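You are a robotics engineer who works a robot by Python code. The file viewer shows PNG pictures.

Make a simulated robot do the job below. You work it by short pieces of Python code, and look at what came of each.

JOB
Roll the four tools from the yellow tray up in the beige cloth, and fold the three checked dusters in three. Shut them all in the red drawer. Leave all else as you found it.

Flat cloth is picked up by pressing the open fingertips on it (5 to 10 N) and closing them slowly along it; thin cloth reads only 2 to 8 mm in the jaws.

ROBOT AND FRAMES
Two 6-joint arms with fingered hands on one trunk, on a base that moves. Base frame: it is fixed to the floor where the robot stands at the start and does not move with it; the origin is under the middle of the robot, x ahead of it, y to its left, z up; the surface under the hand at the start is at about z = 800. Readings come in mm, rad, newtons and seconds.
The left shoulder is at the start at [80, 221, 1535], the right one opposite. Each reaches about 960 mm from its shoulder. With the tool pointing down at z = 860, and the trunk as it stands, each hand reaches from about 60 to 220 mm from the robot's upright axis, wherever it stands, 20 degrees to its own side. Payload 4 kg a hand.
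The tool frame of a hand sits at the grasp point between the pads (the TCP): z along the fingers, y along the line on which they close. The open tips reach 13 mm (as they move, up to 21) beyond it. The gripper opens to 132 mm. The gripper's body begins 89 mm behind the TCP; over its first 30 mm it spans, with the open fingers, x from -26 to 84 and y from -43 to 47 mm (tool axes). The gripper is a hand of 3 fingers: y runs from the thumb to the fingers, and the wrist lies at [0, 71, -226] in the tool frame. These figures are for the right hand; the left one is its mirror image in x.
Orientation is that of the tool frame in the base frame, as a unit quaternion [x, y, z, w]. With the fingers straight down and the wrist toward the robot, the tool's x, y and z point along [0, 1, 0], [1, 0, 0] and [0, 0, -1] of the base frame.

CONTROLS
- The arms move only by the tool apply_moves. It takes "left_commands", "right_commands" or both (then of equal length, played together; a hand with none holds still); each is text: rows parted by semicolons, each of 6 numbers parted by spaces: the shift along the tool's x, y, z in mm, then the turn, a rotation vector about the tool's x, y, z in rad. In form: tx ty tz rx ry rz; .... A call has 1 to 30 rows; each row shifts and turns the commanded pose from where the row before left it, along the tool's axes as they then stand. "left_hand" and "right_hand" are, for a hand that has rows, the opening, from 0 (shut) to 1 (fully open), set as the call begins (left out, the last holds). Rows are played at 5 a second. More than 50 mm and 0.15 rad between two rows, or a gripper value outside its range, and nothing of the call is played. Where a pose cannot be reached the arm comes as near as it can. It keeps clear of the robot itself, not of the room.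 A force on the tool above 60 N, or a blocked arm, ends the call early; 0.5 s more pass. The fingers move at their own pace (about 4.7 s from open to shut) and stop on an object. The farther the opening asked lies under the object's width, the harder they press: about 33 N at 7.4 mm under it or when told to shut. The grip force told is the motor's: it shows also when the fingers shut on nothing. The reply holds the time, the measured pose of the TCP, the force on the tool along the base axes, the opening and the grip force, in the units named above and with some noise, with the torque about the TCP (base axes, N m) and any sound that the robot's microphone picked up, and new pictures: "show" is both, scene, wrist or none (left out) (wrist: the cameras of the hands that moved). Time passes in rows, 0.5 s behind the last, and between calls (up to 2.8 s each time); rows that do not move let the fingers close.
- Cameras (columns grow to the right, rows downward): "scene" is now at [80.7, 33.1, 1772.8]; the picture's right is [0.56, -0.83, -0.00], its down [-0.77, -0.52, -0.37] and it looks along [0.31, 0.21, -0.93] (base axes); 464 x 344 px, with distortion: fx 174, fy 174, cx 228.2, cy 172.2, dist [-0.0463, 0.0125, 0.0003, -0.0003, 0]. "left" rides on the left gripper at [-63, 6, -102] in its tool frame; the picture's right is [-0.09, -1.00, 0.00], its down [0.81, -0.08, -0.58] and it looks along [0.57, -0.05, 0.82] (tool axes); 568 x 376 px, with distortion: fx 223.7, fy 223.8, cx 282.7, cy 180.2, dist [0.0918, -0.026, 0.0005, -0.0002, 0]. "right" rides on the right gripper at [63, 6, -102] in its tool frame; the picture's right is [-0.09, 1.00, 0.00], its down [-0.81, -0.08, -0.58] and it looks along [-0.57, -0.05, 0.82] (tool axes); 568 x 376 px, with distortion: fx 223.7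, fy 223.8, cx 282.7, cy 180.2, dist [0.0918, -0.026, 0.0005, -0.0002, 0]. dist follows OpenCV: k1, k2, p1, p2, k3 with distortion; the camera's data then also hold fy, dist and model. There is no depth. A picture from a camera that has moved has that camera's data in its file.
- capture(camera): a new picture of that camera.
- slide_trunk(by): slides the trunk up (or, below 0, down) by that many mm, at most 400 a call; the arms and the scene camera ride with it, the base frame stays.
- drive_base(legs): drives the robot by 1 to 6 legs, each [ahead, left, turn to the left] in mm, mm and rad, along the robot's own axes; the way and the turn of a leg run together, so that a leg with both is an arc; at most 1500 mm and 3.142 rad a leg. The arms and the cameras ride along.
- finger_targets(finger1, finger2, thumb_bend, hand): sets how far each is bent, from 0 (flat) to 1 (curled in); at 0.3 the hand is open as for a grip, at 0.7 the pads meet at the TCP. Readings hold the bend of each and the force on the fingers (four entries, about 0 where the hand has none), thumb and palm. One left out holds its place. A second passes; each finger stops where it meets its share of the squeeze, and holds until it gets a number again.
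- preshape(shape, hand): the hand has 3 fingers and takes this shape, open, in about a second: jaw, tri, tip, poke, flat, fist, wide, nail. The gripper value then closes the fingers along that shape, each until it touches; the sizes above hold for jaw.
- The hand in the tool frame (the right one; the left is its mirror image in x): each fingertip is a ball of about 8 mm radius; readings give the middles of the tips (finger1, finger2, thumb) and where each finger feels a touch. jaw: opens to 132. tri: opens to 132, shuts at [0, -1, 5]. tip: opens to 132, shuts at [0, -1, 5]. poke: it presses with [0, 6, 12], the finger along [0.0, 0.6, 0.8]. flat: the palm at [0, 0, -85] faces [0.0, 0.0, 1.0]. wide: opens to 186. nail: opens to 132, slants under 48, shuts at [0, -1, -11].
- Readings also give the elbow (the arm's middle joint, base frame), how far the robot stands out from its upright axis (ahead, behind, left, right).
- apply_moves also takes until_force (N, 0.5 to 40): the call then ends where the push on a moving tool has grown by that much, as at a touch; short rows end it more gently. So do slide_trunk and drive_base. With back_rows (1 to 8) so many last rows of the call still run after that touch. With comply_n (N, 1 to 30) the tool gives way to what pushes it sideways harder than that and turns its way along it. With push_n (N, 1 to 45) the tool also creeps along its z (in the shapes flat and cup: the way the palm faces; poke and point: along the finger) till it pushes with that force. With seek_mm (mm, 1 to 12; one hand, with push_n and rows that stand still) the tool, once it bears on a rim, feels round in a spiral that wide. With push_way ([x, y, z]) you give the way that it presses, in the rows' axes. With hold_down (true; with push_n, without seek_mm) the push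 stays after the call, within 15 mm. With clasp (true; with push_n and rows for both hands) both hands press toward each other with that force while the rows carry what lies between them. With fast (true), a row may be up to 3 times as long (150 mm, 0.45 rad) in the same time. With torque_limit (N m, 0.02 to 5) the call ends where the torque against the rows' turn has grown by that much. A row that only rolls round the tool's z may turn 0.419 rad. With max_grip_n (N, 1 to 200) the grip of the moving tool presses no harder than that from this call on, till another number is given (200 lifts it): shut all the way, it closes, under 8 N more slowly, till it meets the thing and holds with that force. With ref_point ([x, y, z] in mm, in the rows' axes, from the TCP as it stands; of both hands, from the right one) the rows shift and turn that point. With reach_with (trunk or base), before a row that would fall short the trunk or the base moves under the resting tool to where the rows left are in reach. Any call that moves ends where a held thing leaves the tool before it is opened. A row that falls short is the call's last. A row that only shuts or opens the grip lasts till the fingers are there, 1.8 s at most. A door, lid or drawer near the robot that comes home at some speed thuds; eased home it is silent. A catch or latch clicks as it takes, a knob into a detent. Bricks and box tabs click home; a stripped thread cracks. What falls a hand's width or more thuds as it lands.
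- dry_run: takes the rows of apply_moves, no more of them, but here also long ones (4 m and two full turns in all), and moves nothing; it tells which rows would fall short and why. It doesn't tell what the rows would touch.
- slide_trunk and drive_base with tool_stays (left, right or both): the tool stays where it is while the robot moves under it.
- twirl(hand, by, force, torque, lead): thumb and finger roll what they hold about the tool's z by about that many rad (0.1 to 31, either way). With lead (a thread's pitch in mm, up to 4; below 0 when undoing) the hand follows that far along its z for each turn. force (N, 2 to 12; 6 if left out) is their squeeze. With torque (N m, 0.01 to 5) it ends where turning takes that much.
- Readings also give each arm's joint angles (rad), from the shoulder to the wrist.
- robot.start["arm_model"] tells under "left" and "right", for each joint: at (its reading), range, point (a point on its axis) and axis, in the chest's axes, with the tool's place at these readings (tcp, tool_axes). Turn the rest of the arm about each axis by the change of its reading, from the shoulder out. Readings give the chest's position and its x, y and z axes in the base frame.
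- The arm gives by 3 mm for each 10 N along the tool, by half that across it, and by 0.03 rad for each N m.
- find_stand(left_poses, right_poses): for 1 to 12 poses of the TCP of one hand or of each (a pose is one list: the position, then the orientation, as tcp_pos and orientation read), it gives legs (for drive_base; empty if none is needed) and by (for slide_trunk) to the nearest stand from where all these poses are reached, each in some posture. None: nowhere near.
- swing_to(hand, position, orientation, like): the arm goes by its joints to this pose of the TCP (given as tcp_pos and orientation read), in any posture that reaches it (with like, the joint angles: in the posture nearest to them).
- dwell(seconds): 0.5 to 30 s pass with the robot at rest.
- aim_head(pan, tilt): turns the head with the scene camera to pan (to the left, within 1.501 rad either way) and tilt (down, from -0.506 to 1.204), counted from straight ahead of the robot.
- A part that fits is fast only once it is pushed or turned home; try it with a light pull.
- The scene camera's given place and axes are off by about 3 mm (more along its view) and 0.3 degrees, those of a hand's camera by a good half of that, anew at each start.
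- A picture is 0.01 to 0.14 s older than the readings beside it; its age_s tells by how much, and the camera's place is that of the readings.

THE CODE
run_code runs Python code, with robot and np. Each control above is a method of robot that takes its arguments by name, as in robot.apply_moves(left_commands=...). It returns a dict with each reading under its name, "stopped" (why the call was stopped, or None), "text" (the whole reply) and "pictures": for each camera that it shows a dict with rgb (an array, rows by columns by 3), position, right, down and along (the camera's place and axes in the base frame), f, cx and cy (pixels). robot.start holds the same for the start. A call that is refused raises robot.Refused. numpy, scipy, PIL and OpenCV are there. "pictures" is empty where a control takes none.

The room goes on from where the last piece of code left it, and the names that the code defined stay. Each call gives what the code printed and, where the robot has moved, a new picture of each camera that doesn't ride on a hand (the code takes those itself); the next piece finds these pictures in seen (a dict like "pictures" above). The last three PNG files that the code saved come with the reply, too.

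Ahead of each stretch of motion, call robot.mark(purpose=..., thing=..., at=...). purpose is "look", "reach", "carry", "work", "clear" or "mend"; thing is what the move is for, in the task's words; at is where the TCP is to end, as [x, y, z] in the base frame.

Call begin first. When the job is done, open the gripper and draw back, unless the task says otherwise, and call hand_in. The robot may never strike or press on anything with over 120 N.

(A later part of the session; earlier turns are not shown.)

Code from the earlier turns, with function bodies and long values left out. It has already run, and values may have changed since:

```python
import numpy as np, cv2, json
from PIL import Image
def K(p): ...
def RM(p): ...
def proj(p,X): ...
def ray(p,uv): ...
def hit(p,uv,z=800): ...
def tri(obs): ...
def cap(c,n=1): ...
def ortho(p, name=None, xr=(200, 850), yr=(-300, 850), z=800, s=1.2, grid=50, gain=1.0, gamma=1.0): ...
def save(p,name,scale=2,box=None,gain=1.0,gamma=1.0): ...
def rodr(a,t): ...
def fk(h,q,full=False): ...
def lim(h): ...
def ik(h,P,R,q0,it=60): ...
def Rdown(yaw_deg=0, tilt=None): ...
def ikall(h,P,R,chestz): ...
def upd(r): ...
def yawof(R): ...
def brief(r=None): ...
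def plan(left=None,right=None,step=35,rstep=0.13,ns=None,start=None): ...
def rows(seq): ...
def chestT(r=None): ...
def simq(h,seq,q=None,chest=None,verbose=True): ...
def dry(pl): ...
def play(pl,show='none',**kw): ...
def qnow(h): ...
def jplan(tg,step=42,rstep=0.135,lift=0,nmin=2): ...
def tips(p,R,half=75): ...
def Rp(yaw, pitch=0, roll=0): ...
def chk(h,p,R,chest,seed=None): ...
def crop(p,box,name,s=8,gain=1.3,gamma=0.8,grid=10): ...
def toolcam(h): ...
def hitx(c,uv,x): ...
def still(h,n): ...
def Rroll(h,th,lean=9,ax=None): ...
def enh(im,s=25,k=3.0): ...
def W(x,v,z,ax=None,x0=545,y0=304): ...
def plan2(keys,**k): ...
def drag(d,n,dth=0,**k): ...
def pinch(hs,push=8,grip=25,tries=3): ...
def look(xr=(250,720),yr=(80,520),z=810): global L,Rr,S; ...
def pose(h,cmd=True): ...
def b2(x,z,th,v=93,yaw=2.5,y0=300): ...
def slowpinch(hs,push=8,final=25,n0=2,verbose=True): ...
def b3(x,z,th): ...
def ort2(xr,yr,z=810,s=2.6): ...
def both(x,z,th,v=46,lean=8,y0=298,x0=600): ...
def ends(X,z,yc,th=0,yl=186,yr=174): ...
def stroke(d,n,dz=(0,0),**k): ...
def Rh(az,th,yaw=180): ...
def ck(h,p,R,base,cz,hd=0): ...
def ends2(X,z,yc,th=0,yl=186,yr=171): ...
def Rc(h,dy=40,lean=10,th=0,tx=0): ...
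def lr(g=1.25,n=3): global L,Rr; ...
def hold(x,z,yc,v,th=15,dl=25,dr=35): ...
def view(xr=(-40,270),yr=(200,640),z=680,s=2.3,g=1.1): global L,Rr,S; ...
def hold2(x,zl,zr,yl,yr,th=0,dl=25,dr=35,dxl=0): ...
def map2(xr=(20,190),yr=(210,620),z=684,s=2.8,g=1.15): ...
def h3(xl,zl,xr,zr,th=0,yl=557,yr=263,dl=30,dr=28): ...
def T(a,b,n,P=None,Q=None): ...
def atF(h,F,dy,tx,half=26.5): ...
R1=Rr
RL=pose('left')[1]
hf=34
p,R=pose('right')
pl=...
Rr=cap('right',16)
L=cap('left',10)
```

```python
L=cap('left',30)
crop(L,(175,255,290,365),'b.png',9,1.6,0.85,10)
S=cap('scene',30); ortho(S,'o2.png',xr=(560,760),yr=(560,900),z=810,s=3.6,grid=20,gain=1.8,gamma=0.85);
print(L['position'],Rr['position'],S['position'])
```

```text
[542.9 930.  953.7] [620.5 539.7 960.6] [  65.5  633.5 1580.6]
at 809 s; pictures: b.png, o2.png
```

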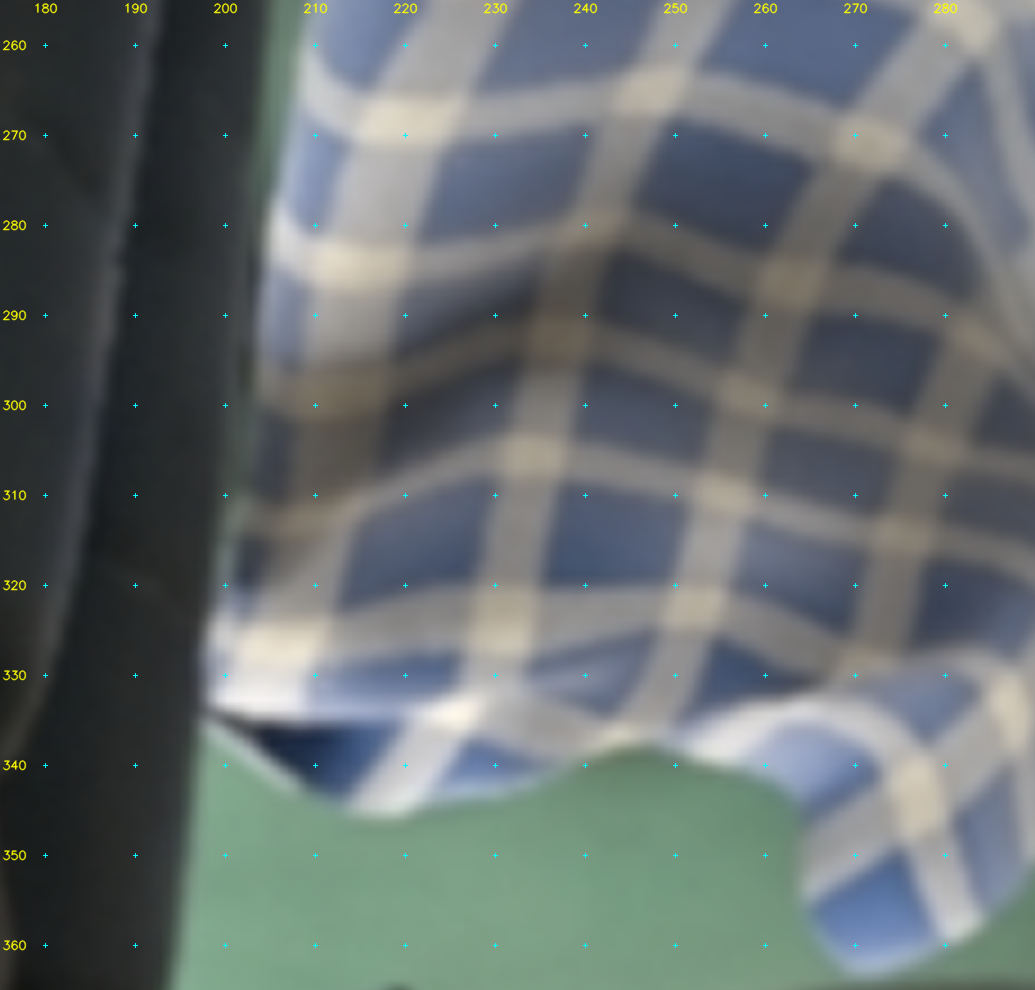

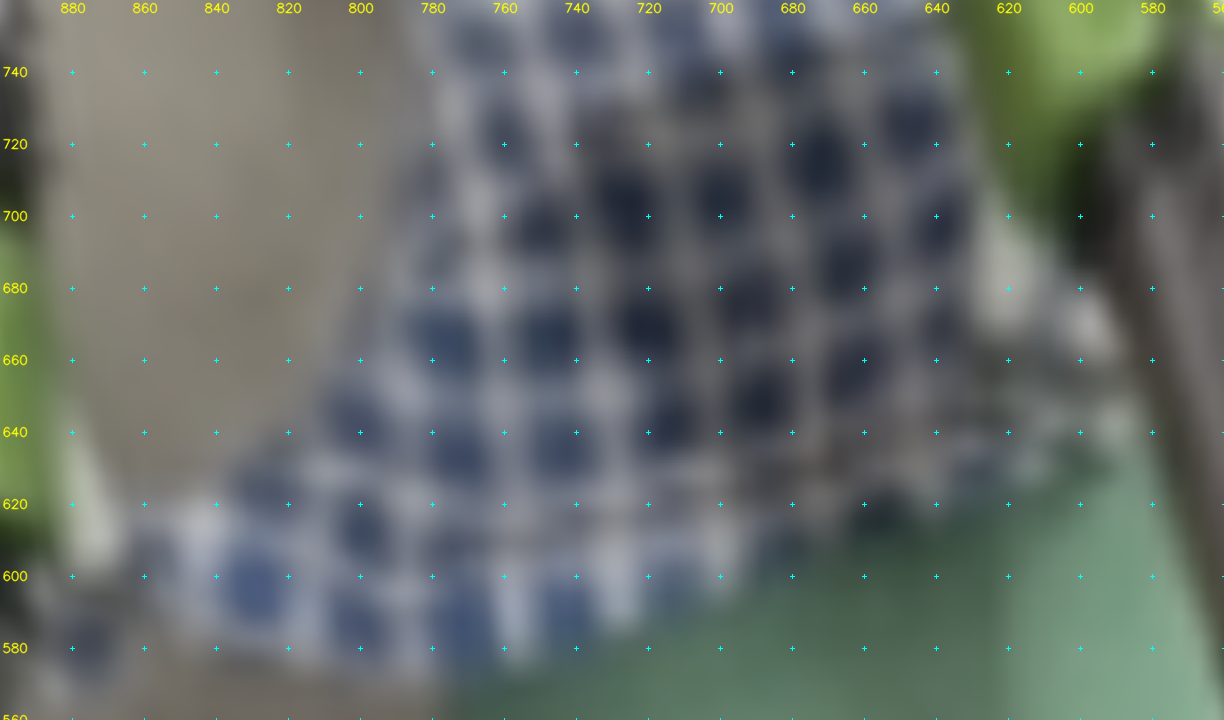

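```python
for n,a,b in [('12x1',(273,126),(204,333.5)),('11x1',(293,157),(206,326)),('10x1',(311,181),(210,312)),('9x1',(332,203),(212,298)),('8x1',(352,223),(215,284)),('12x2',(238,144),(225,334)),('11x2',(258,169),(231,324)),('10x2',(282,185),(234,305)),('12x3',(205,158),(245,338)),('p2edge',(225,119),(218,346)),('curl',(285,121),(198,336)),('11edge',(305,151),(199,324)),('10x3',(253,195),(255,310))]:
    T(a,b,n,Rr,L)
```

```text
12x1 [643. 592. 816.] [0.1 0. ]
11x1 [637. 617. 818.] [1.6 0.9]
10x1 [630. 644. 815.] [2.4 1.6]
9x1 [620. 673. 815.] [2.3 1.7]
8x1 [609. 701. 817.] [0.9 0.8]
12x2 [671. 596. 813.] [1.4 0.8]
11x2 [667. 621. 811.] [1.2 0.7]
10x2 [656. 648. 803.] [1.7 1.2]
12x3 [700. 598. 812.] [0.7 0.4]
p2edge [671. 576. 819.] [1.1 0.5]
curl [635. 590. 819.] [2. 1.]
11edge [628. 616. 818.] [1.2 0.7]
10x3 [685. 650. 802.] [1.1 0.8]
at 809 s; pictures: none, as the robot has not moved
```

```python
RR=Rc('right',16,0,tx=-1)
pl=plan(right=[([639.5,613,835],RR),([639.5,613.5,817.5],RR)],step=[10,6]); dry(pl)
r=play(pl,right_hand=0.34); brief()
Rr=cap('right',6); crop(Rr,(170,70,400,260),'b.png',5,1.6,0.85,10)
if abs(r['right_tcp_pos'][2]-817.5)<2.5:
    r=slowpinch('right',push=8,final=25); brief()
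Rr=cap('right',6); crop(Rr,(170,70,400,260),'a.png',5,1.6,0.85,10)
```

```text
every row is in reach
right fingertips at the last pose, as now bent (base frame): [[611.0, 610.0, 813.0], [618.0, 633.0, 813.0], [668.0, 606.0, 813.0]]
t 810.8 stopped None base [-36.5, 634.8, 0.005] chest z 1331.0
  left [578.0, 877.8, 850.2] yaw -152.0 z [-0.01  0.01 -1.  ] F [-0.8, 0.4, 0.2] open 7.8 grip 25.5 ff [0.0, 0.1, 0.1, 0.1, 0.1, 0.1] q [-0.03  0.29  1.68 -0.34 -1.35 -2.66]
  right [640.3, 613.9, 817.9] yaw 164.1 z [-0.02 -0.   -1.  ] F [-0.9, -0.1, 1.2] open 45.2 grip 0.0 ff [0.0, 0.0, 0.2, 0.0, 0.0, 0.0] q [-0.39  0.56  1.16 -0.44 -1.19 -2.42]
  >> right joints allow a turn about the tool's z of: [1.222, -0.349]
  >> stops so far: 1
  slow 0  [(13.3, 7.4, 7.8)]
  firm  [(10.1, 24.5, 4.6)]
t 817.2 stopped None base [-36.5, 634.8, 0.005] chest z 1331.0
  left [577.8, 877.7, 850.4] yaw -151.8 z [-0.01  0.01 -1.  ] F [-0.8, 0.5, 0.0] open 7.8 grip 24.9 ff [0.0, 0.0, 0.0, 0.0, 0.0, 0.0] q [-0.03  0.29  1.68 -0.34 -1.35 -2.66]
  right [641.3, 613.7, 813.0] yaw 164.0 z [-0.01  0.   -1.  ] F [1.2, -0.8, 4.6] open 10.1 grip 24.5 ff [0.0, 0.1, 0.0, 0.1, 0.0, 0.0] q [-0.39  0.56  1.14 -0.44 -1.17 -2.41]
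  >> right joints allow a turn about the tool's z of: [1.222, -0.349]
  >> stops so far: 1
at 817 s; pictures: scene, b.png, a.png
```

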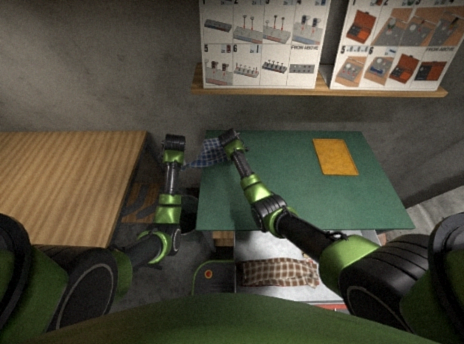

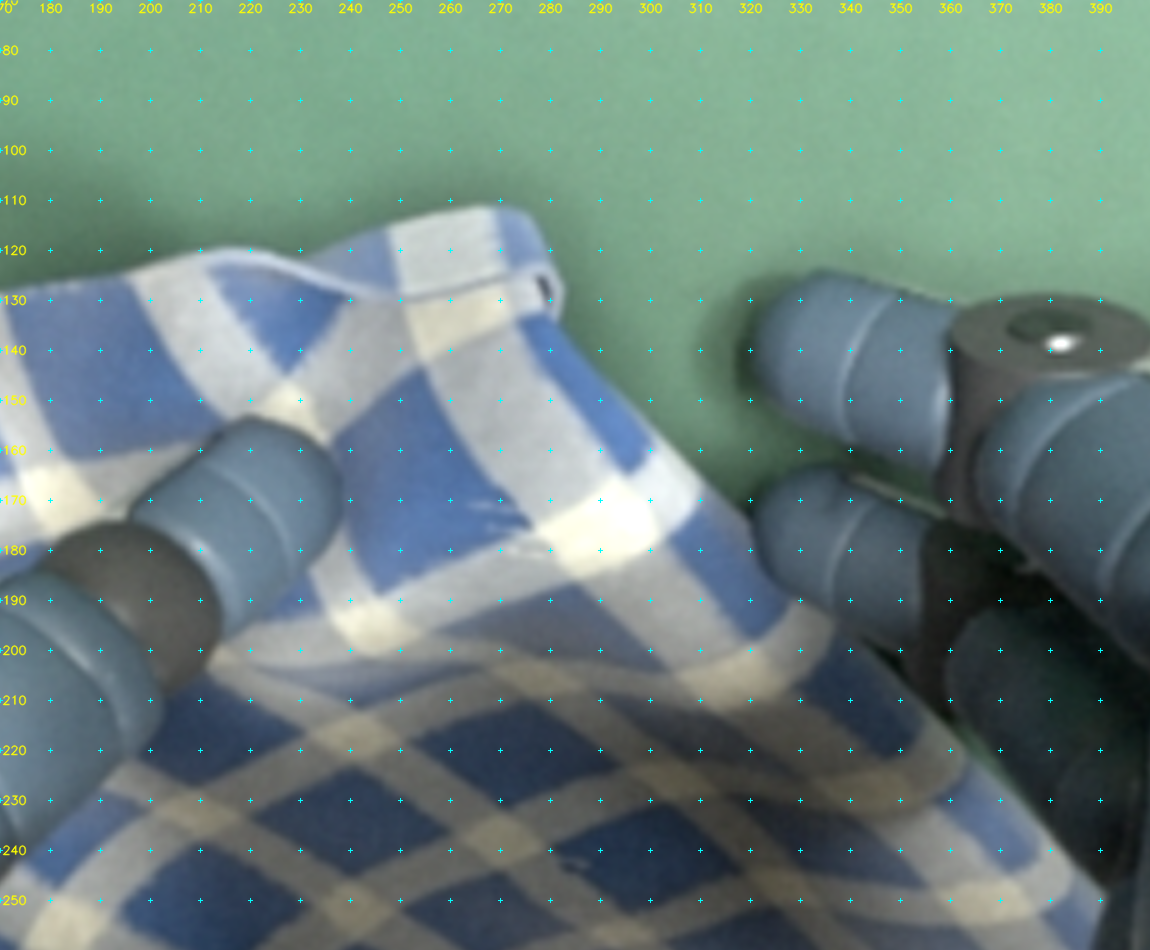

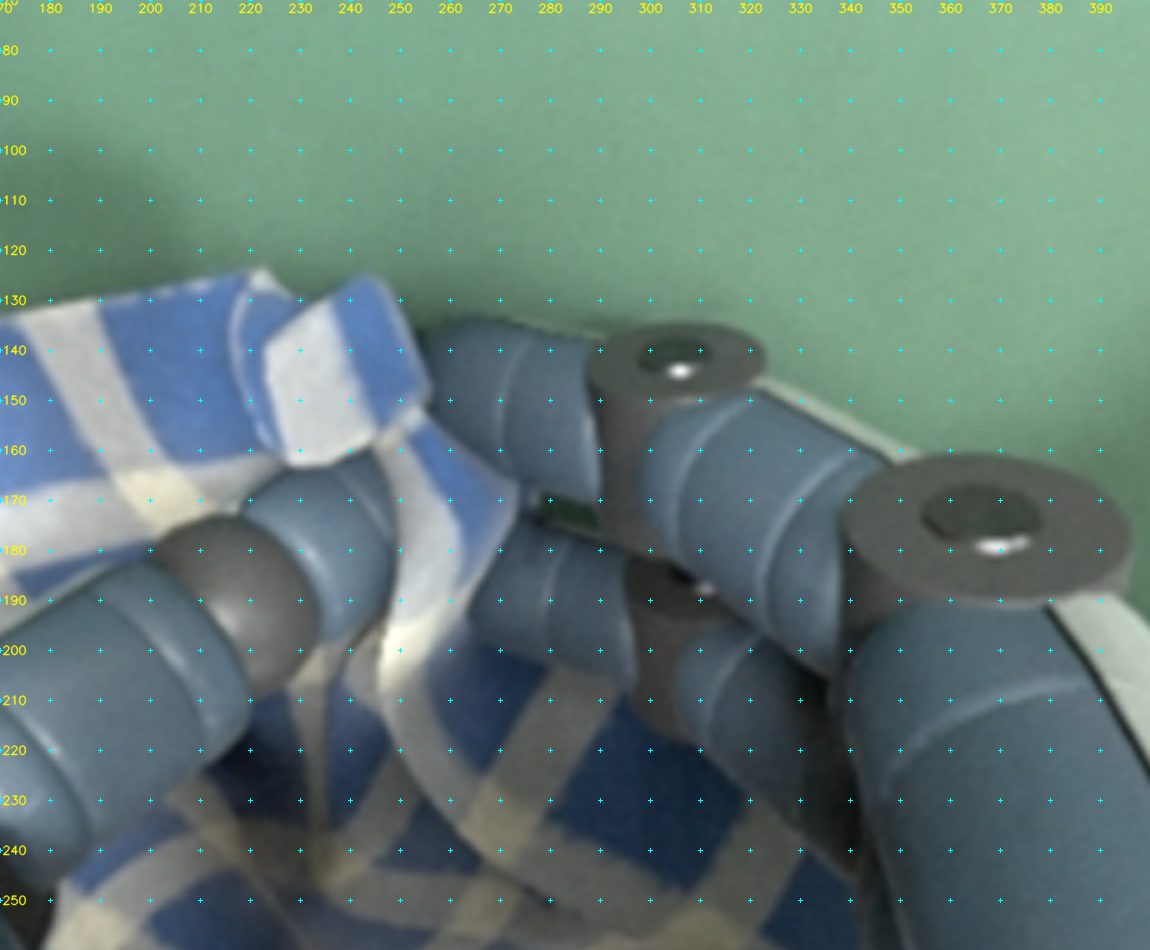

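```python
robot.mark(purpose='carry',thing='blue checked duster',at=[165,276,1080])
k1={'left':([575,876,858],pose('left')[1]),'right':([637,612,830],pose('right')[1])}
k2={'left':([520,810,915],Rc('left',25,0,4)),'right':([545,530,895],Rc('right',20,0,4))}
k3=h3(432,1030,432,1026,10,yl=654,yr=367,dl=22,dr=25)
pl=plan2([k1,k2,k3],step=[7,22,26]); print(len(pl['left'])); dry(pl)
r=play(pl); brief()
if not r['stopped']:
    r=upd(robot.slide_trunk(by=50)); brief()
lr(1.3,2); S=cap('scene',6); crop(S,(150,100,330,290),'s.png',5,1.3,0.9,0)
```

```text
21
every row is in reach
left fingertips at the last pose, as now bent (base frame): [[420.0, 664.0, 1026.0], [429.0, 642.0, 1027.0], [435.0, 657.0, 1031.0]]
right fingertips at the last pose, as now bent (base frame): [[431.0, 354.0, 1025.0], [440.0, 376.0, 1028.0], [449.0, 358.0, 1028.0]]
t 821.8 stopped None base [-36.5, 634.8, 0.005] chest z 1331.0
  left [431.4, 653.0, 1030.7] yaw -157.7 z [ 0.17 -0.01 -0.99] F [0.2, -2.8, -0.2] open 7.5 grip 25.0 ff [0.0, 0.1, 0.0, 0.0, 0.1, 0.0] q [-0.67  0.28  2.27 -0.73 -1.88 -2.54]
  right [431.3, 365.4, 1026.5] yaw 155.0 z [ 0.17  0.01 -0.99] F [-0.9, 3.2, 0.2] open 9.0 grip 25.0 ff [0.0, 0.0, 0.1, 0.0, 0.1, 0.1] q [ 0.06  0.12  2.5  -0.23 -1.78 -2.89]
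  >> left joints allow a turn about the tool's z of: [0.524, -0.349]
  >> right joints allow a turn about the tool's z of: [0.698, -0.175]
  >> stops so far: 1
t 823.4 stopped None base [-36.5, 634.8, 0.005] chest z 1381.7
  left [430.4, 653.1, 1080.1] yaw -157.7 z [ 0.17 -0.01 -0.99] F [-0.1, -3.0, -0.3] open 7.5 grip 25.4 ff [0.0, 0.0, 0.0, 0.0, 0.0, 0.0] q [-0.67  0.27  2.27 -0.72 -1.88 -2.53]
  right [430.6, 365.6, 1077.2] yaw 155.0 z [ 0.17  0.   -0.99] F [-1.1, 3.3, 0.0] open 9.0 grip 24.8 ff [0.0, 0.0, 0.0, 0.0, 0.1, 0.0] q [ 0.06  0.12  2.5  -0.23 -1.78 -2.89]
  >> stops so far: 1
at 826 s; pictures: scene, lr.png, s.png
```

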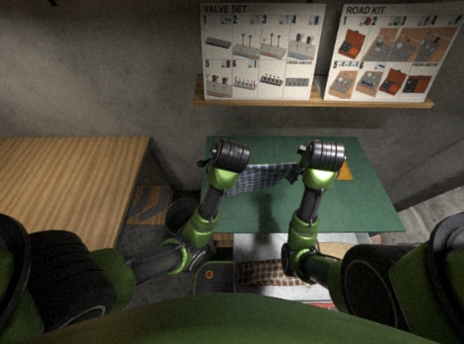

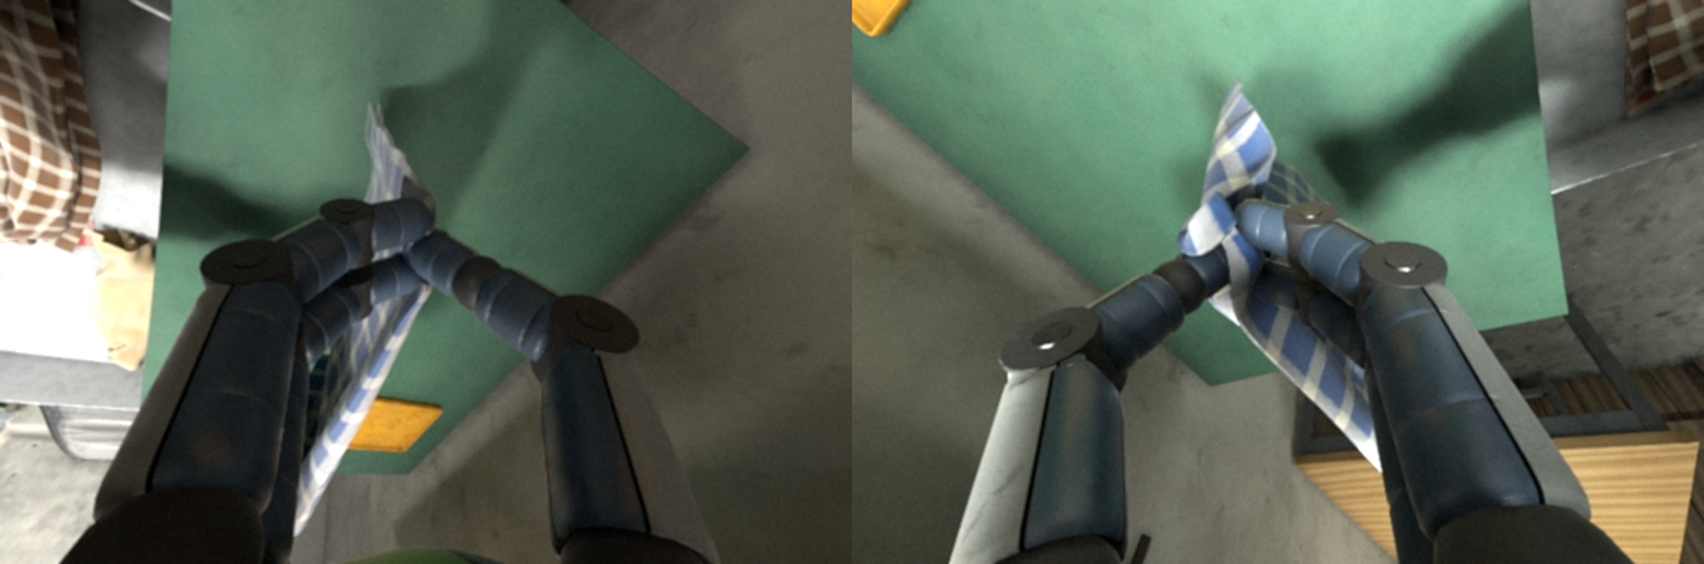

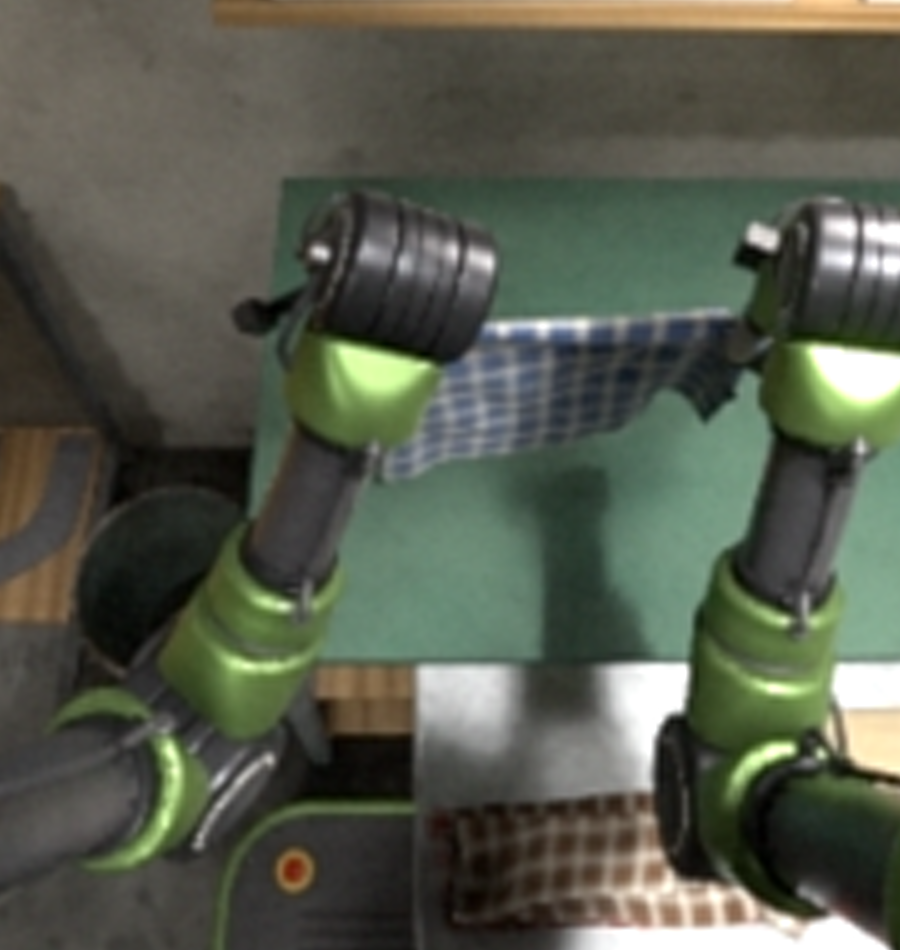

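```python
pl=plan2([h3(431,1080,431,1077,10,yl=650,yr=370,dl=22,dr=25)],ns=[2]); r=play(pl)
r=upd(robot.drive_base(legs=[[-268,-86,-0.003]])); brief()
r=upd(robot.dwell(seconds=1.5))
S=cap('scene',25); Rr=cap('right',10); L=cap('left',10)
crop(S,(225,155,310,205),'s.png',16,1.9,0.75,5)
Image.fromarray(np.hstack([np.clip(L['rgb']*1.3,0,255),np.clip(Rr['rgb']*1.3,0,255)]).astype(np.uint8)).resize((1704,564),Image.BICUBIC).save('lr.png')
```

```text
t 830.8 stopped None base [-307.8, 544.0, 0.004] chest z 1381.4
  left [160.6, 564.0, 1080.3] yaw -158.0 z [ 0.18  0.   -0.98] F [0.0, -0.2, -0.3] open 7.5 grip 24.9 ff [0.0, 0.0, 0.0, 0.0, 0.0, 0.1] q [-0.68  0.28  2.26 -0.74 -1.87 -2.53]
  right [159.9, 283.5, 1077.0] yaw 154.2 z [ 0.18  0.   -0.98] F [-0.6, 0.1, 0.4] open 9.0 grip 25.0 ff [0.1, 0.0, 0.0, 0.0, 0.0, 0.0] q [ 0.04  0.11  2.5  -0.26 -1.77 -2.87]
  >> stops so far: 1
at 835 s; pictures: scene, s.png, lr.png
```

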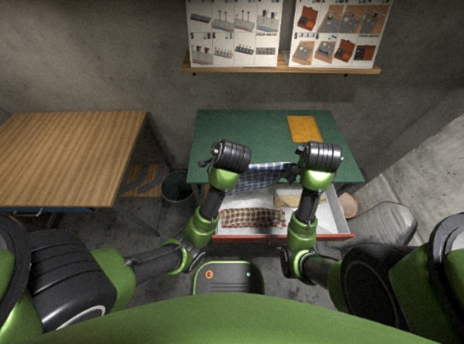

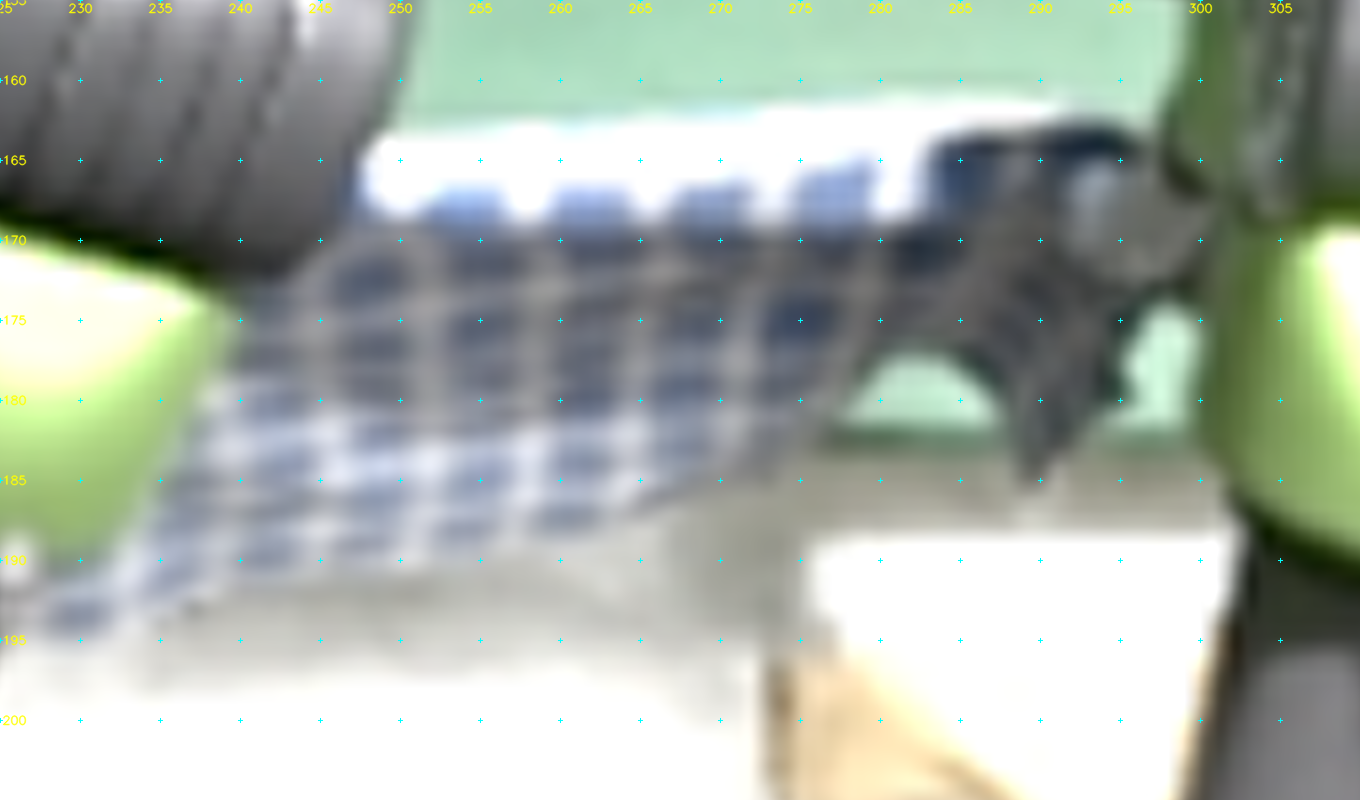

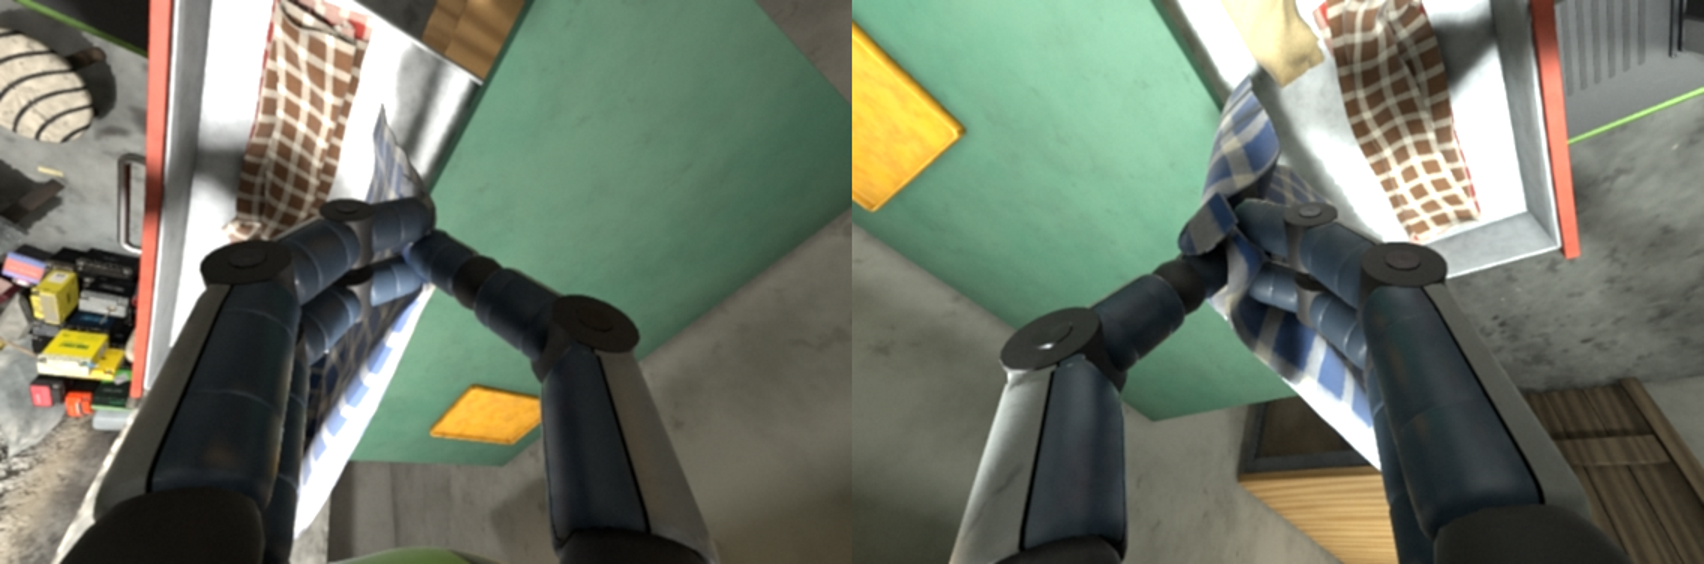

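```python
crop(Rr,(205,35,335,175),'b.png',8,1.7,0.8,10)
crop(L,(225,60,305,150),'a.png',9,1.6,0.8,10)
T((255,70),(227,194.5),'left corner',L,S); T((269.5,47),(289.5,186),'right corner',Rr,S)
for z in (815,830): print(z,np.round(hit(S,np.array([[227,194.5],[238,191.3],[250,189.8],[261,188.3],[272,185],[277,182],[282,177.3],[287,181],[289.5,186]]),z),0).tolist())
```

```text
left corner [169. 553. 836.] [1.8 0.4]
right corner [191. 245. 883.] [1.1 0.2]
815 [[180.0, 551.0, 815.0], [198.0, 494.0, 815.0], [207.0, 431.0, 815.0], [215.0, 372.0, 815.0], [235.0, 311.0, 815.0], [253.0, 282.0, 815.0], [282.0, 250.0, 815.0], [259.0, 226.0, 815.0], [228.0, 218.0, 815.0]]
830 [[173.0, 551.0, 830.0], [191.0, 495.0, 830.0], [199.0, 433.0, 830.0], [208.0, 376.0, 830.0], [227.0, 316.0, 830.0], [245.0, 287.0, 830.0], [273.0, 255.0, 830.0], [250.0, 232.0, 830.0], [220.0, 224.0, 830.0]]
at 835 s; pictures: b.png, a.png
```

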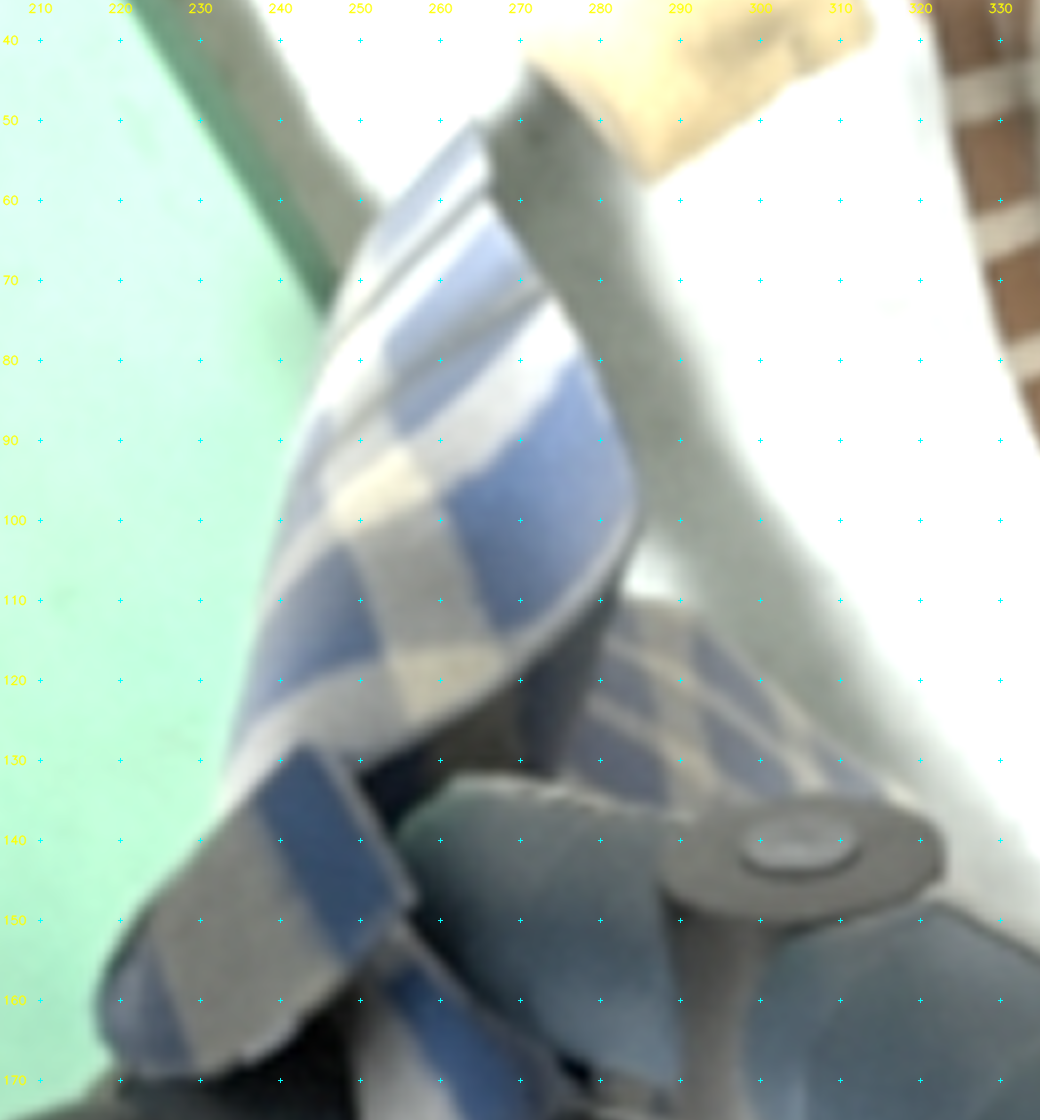

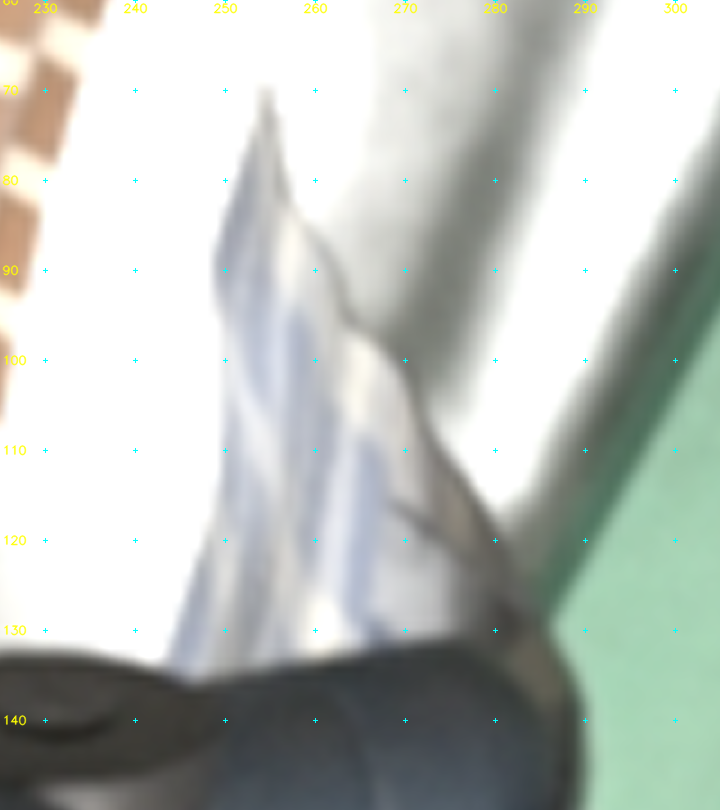

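```python
def h4(xl,zl,xr,zr,th=0,yl=564,yr=283,dl=22,dr=22,rl=0,rr=-18): return {'left':([xl,yl,zl],Rc('left',dl,rl,th)),'right':([xr,yr,zr],Rc('right',dr,rr,th))}
robot.mark(purpose='work',thing='blue checked duster',at=[95,283,730])
pl=plan2([h4(128,1010,108,980,2,yl=563,yr=285),h4(125,1000,102,968,0,yl=563,yr=285)],step=[10,5]); dry(pl)
r=play(pl); r=upd(robot.dwell(seconds=1)); brief()
S=cap('scene',20); Rr=cap('right',6); L=cap('left',6)
crop(S,(215,170,305,235),'s.png',15,1.8,0.75,5)
Image.fromarray(np.hstack([np.clip(L['rgb']*1.3,0,255),np.clip(Rr['rgb']*1.3,0,255)]).astype(np.uint8)).resize((1704,564),Image.BICUBIC).save('lr.png')
```

```text
every row is in reach
left fingertips at the last pose, as now bent (base frame): [[114.0, 571.0, 998.0], [123.0, 549.0, 997.0], [127.0, 564.0, 1000.0]]
right fingertips at the last pose, as now bent (base frame): [[102.0, 272.0, 970.0], [109.0, 294.0, 963.0], [118.0, 278.0, 967.0]]
t 840.1 stopped None base [-307.8, 543.9, 0.004] chest z 1381.5
  left [124.8, 562.8, 1000.5] yaw -158.2 z [ 0. -0. -1.] F [-0.3, 0.4, 0.1] open 7.5 grip 25.4 ff [0.0, 0.0, 0.0, 0.1, 0.0, 0.1] q [-0.68  0.15  2.19 -0.63 -1.88 -2.42]
  right [101.5, 285.6, 967.8] yaw 158.0 z [-0.11 -0.29 -0.95] F [0.6, 0.7, 1.3] open 9.0 grip 25.0 ff [0.0, 0.0, 0.1, 0.0, 0.0, 0.0] q [-0.18 -0.1   2.33 -0.58 -1.68 -2.92]
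  >> stops so far: 1
at 840 s; pictures: scene, s.png, lr.png
```

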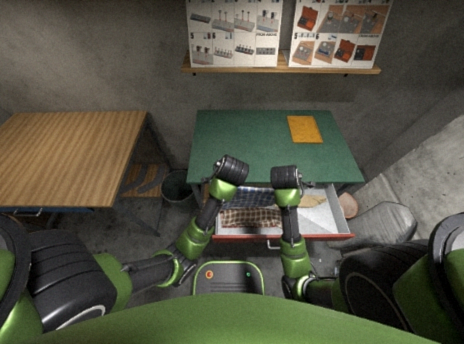

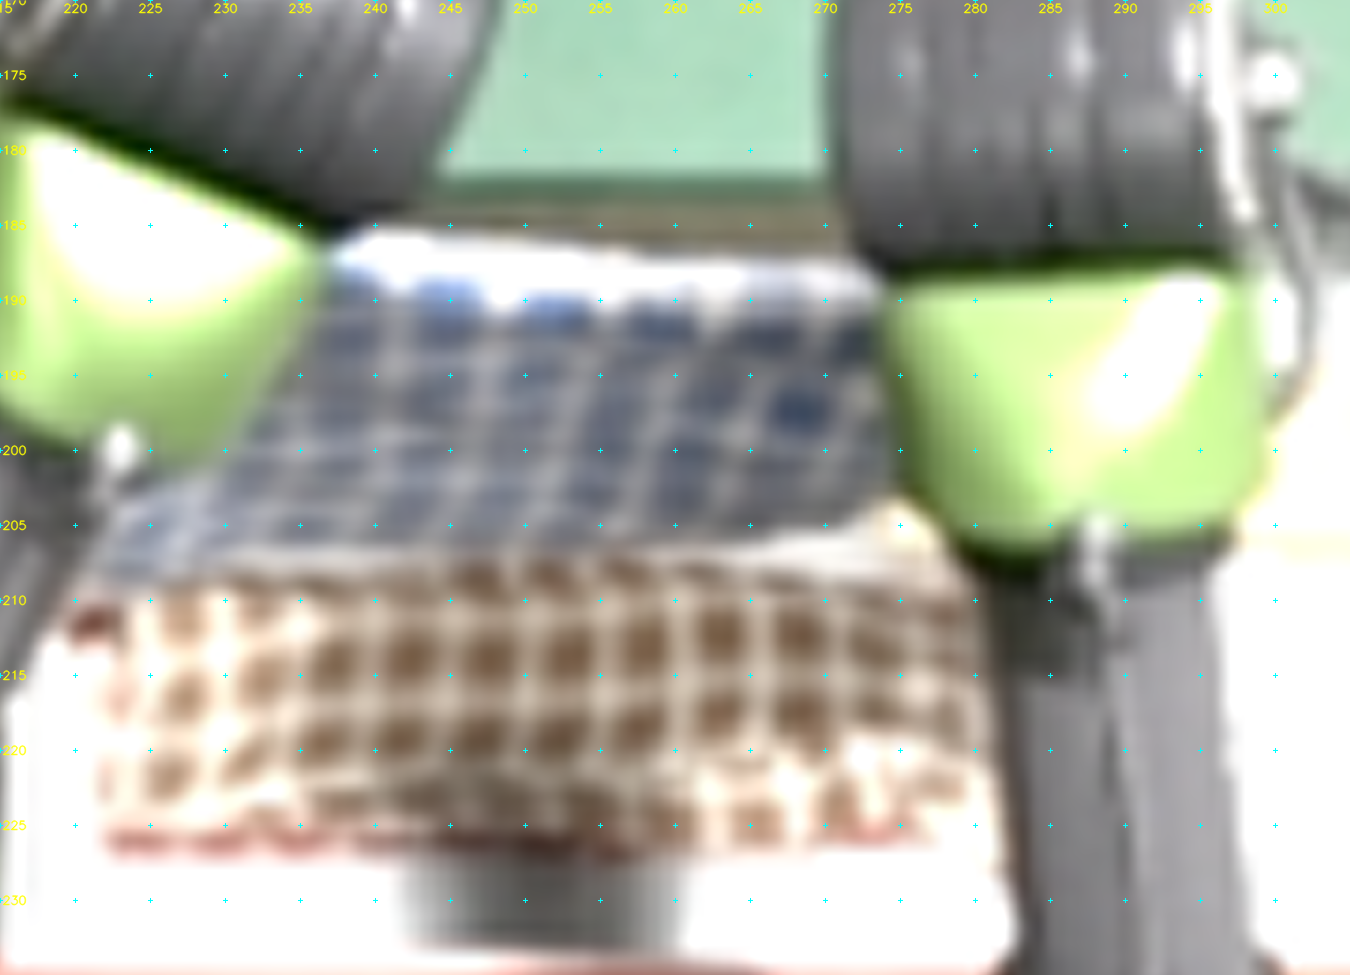

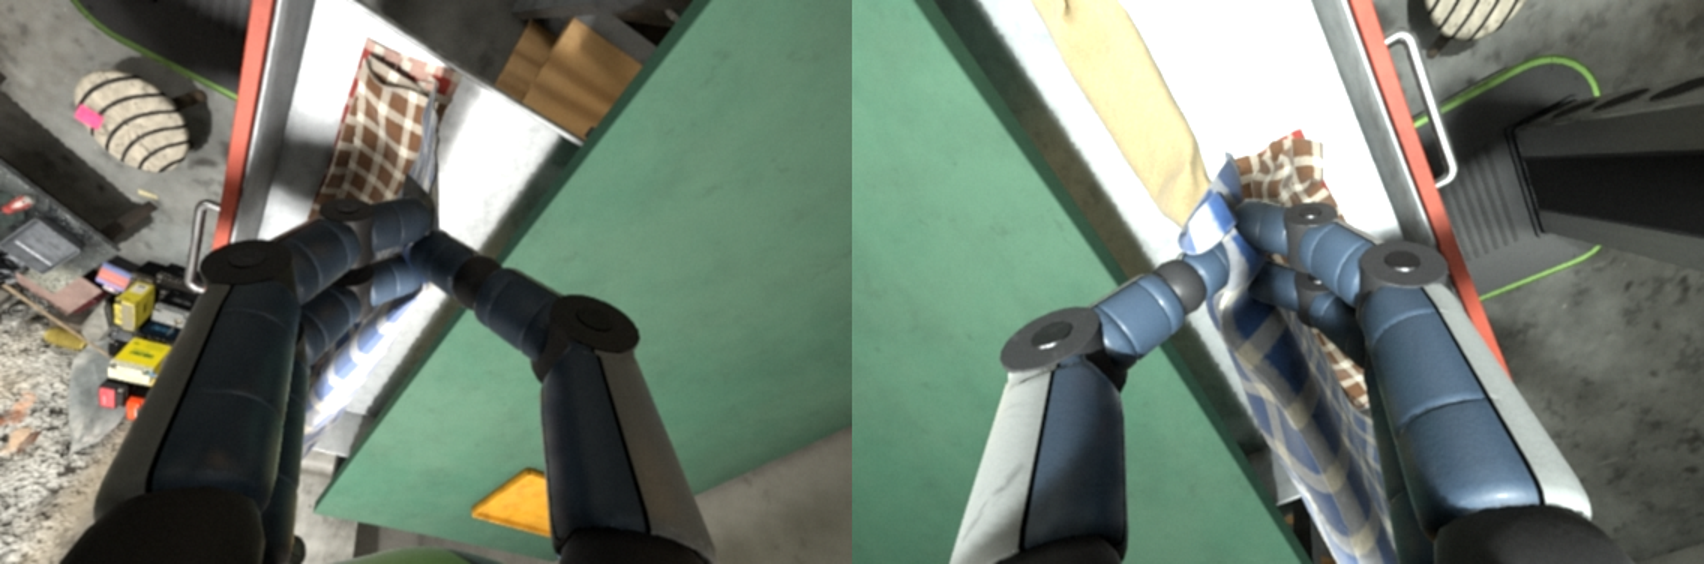

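```python
crop(Rr,(205,75,325,215),'b.png',8,1.3,0.85,10)
crop(L,(255,35,315,140),'a.png',9,1.4,0.85,10)
T((291,57),(221,209.5),'left corner',L,S)
for z in (725,740,755): print(z,np.round(hit(S,np.array([[221,209.5],[230,206.8],[245,206.5],[258,206.3],[268,205.3],[274,204]]),z),0).tolist(), np.round(hit(Rr,np.array([[250.7,102]]),z),0).tolist())
print(Rr['position'])
```

```text
left corner [127. 585. 739.] [0.9 0.2]
725 [[132.0, 585.0, 725.0], [148.0, 535.0, 725.0], [149.0, 453.0, 725.0], [150.0, 381.0, 725.0], [156.0, 325.0, 725.0], [163.0, 291.0, 725.0]] [[134.0, 224.0, 725.0]]
740 [[127.0, 584.0, 740.0], [142.0, 536.0, 740.0], [143.0, 455.0, 740.0], [144.0, 384.0, 740.0], [150.0, 329.0, 740.0], [157.0, 295.0, 740.0]] [[132.0, 226.0, 740.0]]
755 [[121.0, 583.0, 755.0], [136.0, 536.0, 755.0], [138.0, 456.0, 755.0], [138.0, 387.0, 755.0], [144.0, 333.0, 755.0], [151.0, 299.0, 755.0]] [[130.0, 228.0, 755.0]]
[  85.9  261.4 1084. ]
at 840 s; pictures: b.png, a.png
```

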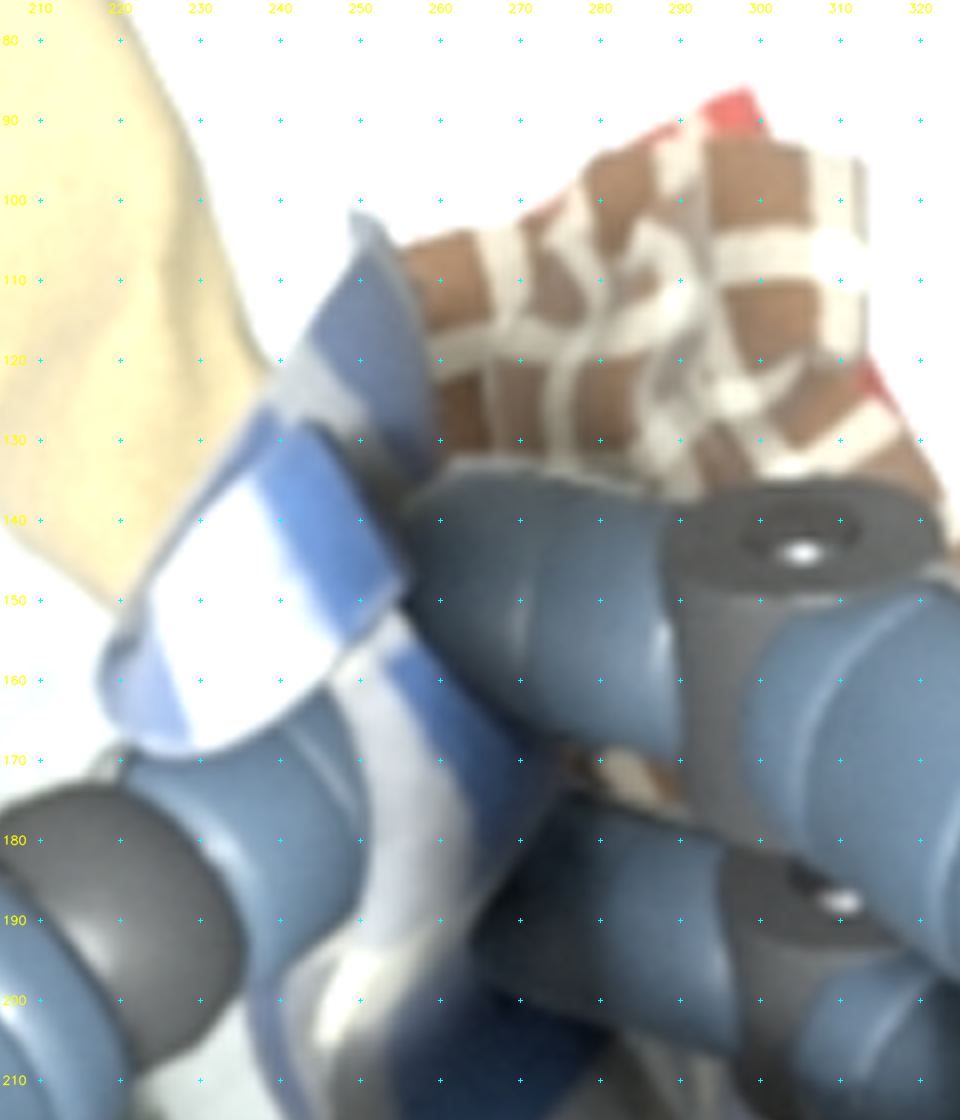

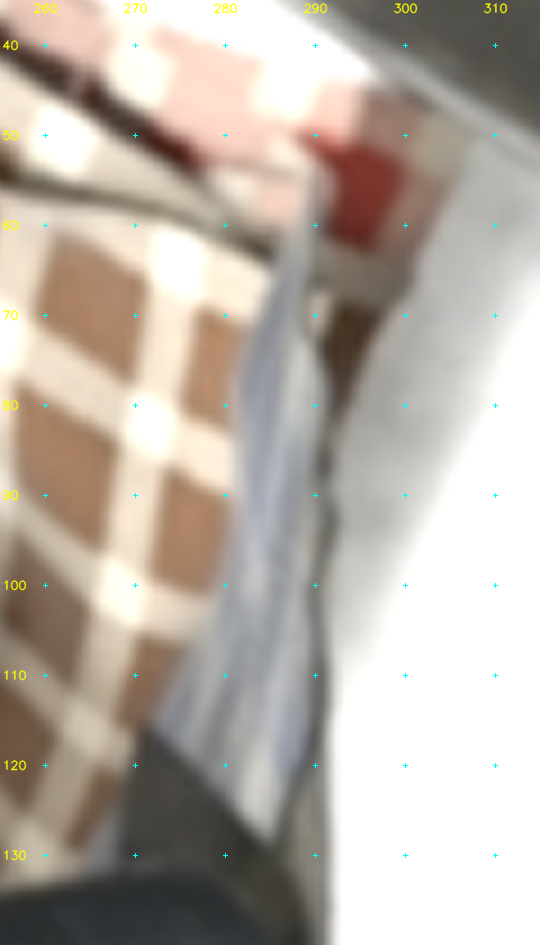

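```python
kw=dict(yl=563,yr=285,dr=25)
P1=[h4(133,980,110,951,0,**kw),h4(132,965,109,938,0,**kw),h4(104,939,82,912,0,**kw),h4(56,900,42,875,0,**kw),h4(10,866,0,844,0,**kw)]
P2=[h4(50,866,40,844,0,**kw),h4(106,814,94,792,0,rr=-15,**kw),h4(138,783,122,761,0,rr=-12,**kw)]
P3=[h4(130,758,116,744,0,rr=-12,**kw),h4(98,738,96,736,0,rr=-10,**kw),h4(76,734,80,734,0,rr=-8,**kw)]
dry(plan2(P1+P2+P3,ns=[2]*11))
pl=plan2(P1,step=[8,7,10,12,12])
r=play(pl); brief()
view(xr=(-20,250),yr=(200,640),z=704)
a=ortho(Rr,None,xr=(0,200),yr=(200,630),z=704,s=2.6,grid=20,gain=1.2); b=ortho(L,None,xr=(0,200),yr=(200,630),z=704,s=2.6,grid=20,gain=1.2)
Image.fromarray(np.vstack([b,a])).save('o.png')
```

```text
every row is in reach
left fingertips at the last pose, as now bent (base frame): [[65.0, 571.0, 732.0], [74.0, 549.0, 731.0], [78.0, 564.0, 734.0]]
right fingertips at the last pose, as now bent (base frame): [[79.0, 272.0, 734.0], [88.0, 294.0, 731.0], [96.0, 277.0, 733.0]]
t 845.8 stopped None base [-307.8, 543.9, 0.004] chest z 1381.4
  left [10.0, 562.4, 865.9] yaw -157.8 z [ 0. -0. -1.] F [-0.4, 0.1, 0.3] open 7.5 grip 24.9 ff [0.0, 0.0, 0.1, 0.0, 0.0, 0.0] q [-0.93 -0.22  2.15 -0.68 -1.69 -1.99]
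  right [-0.7, 284.4, 844.7] yaw 154.9 z [-0.13 -0.28 -0.95] F [0.8, 0.8, 1.5] open 9.0 grip 25.4 ff [0.0, 0.0, 0.1, 0.0, 0.1, 0.0] q [-0.27 -0.49  2.25 -0.65 -1.38 -2.55]
  >> left joints allow a turn about the tool's z of: [0.873, -0.349]
  >> right joints allow a turn about the tool's z of: [1.047, -0.349]
  >> stops so far: 1
at 846 s; pictures: scene, o2.png, lr.png, o.png
```

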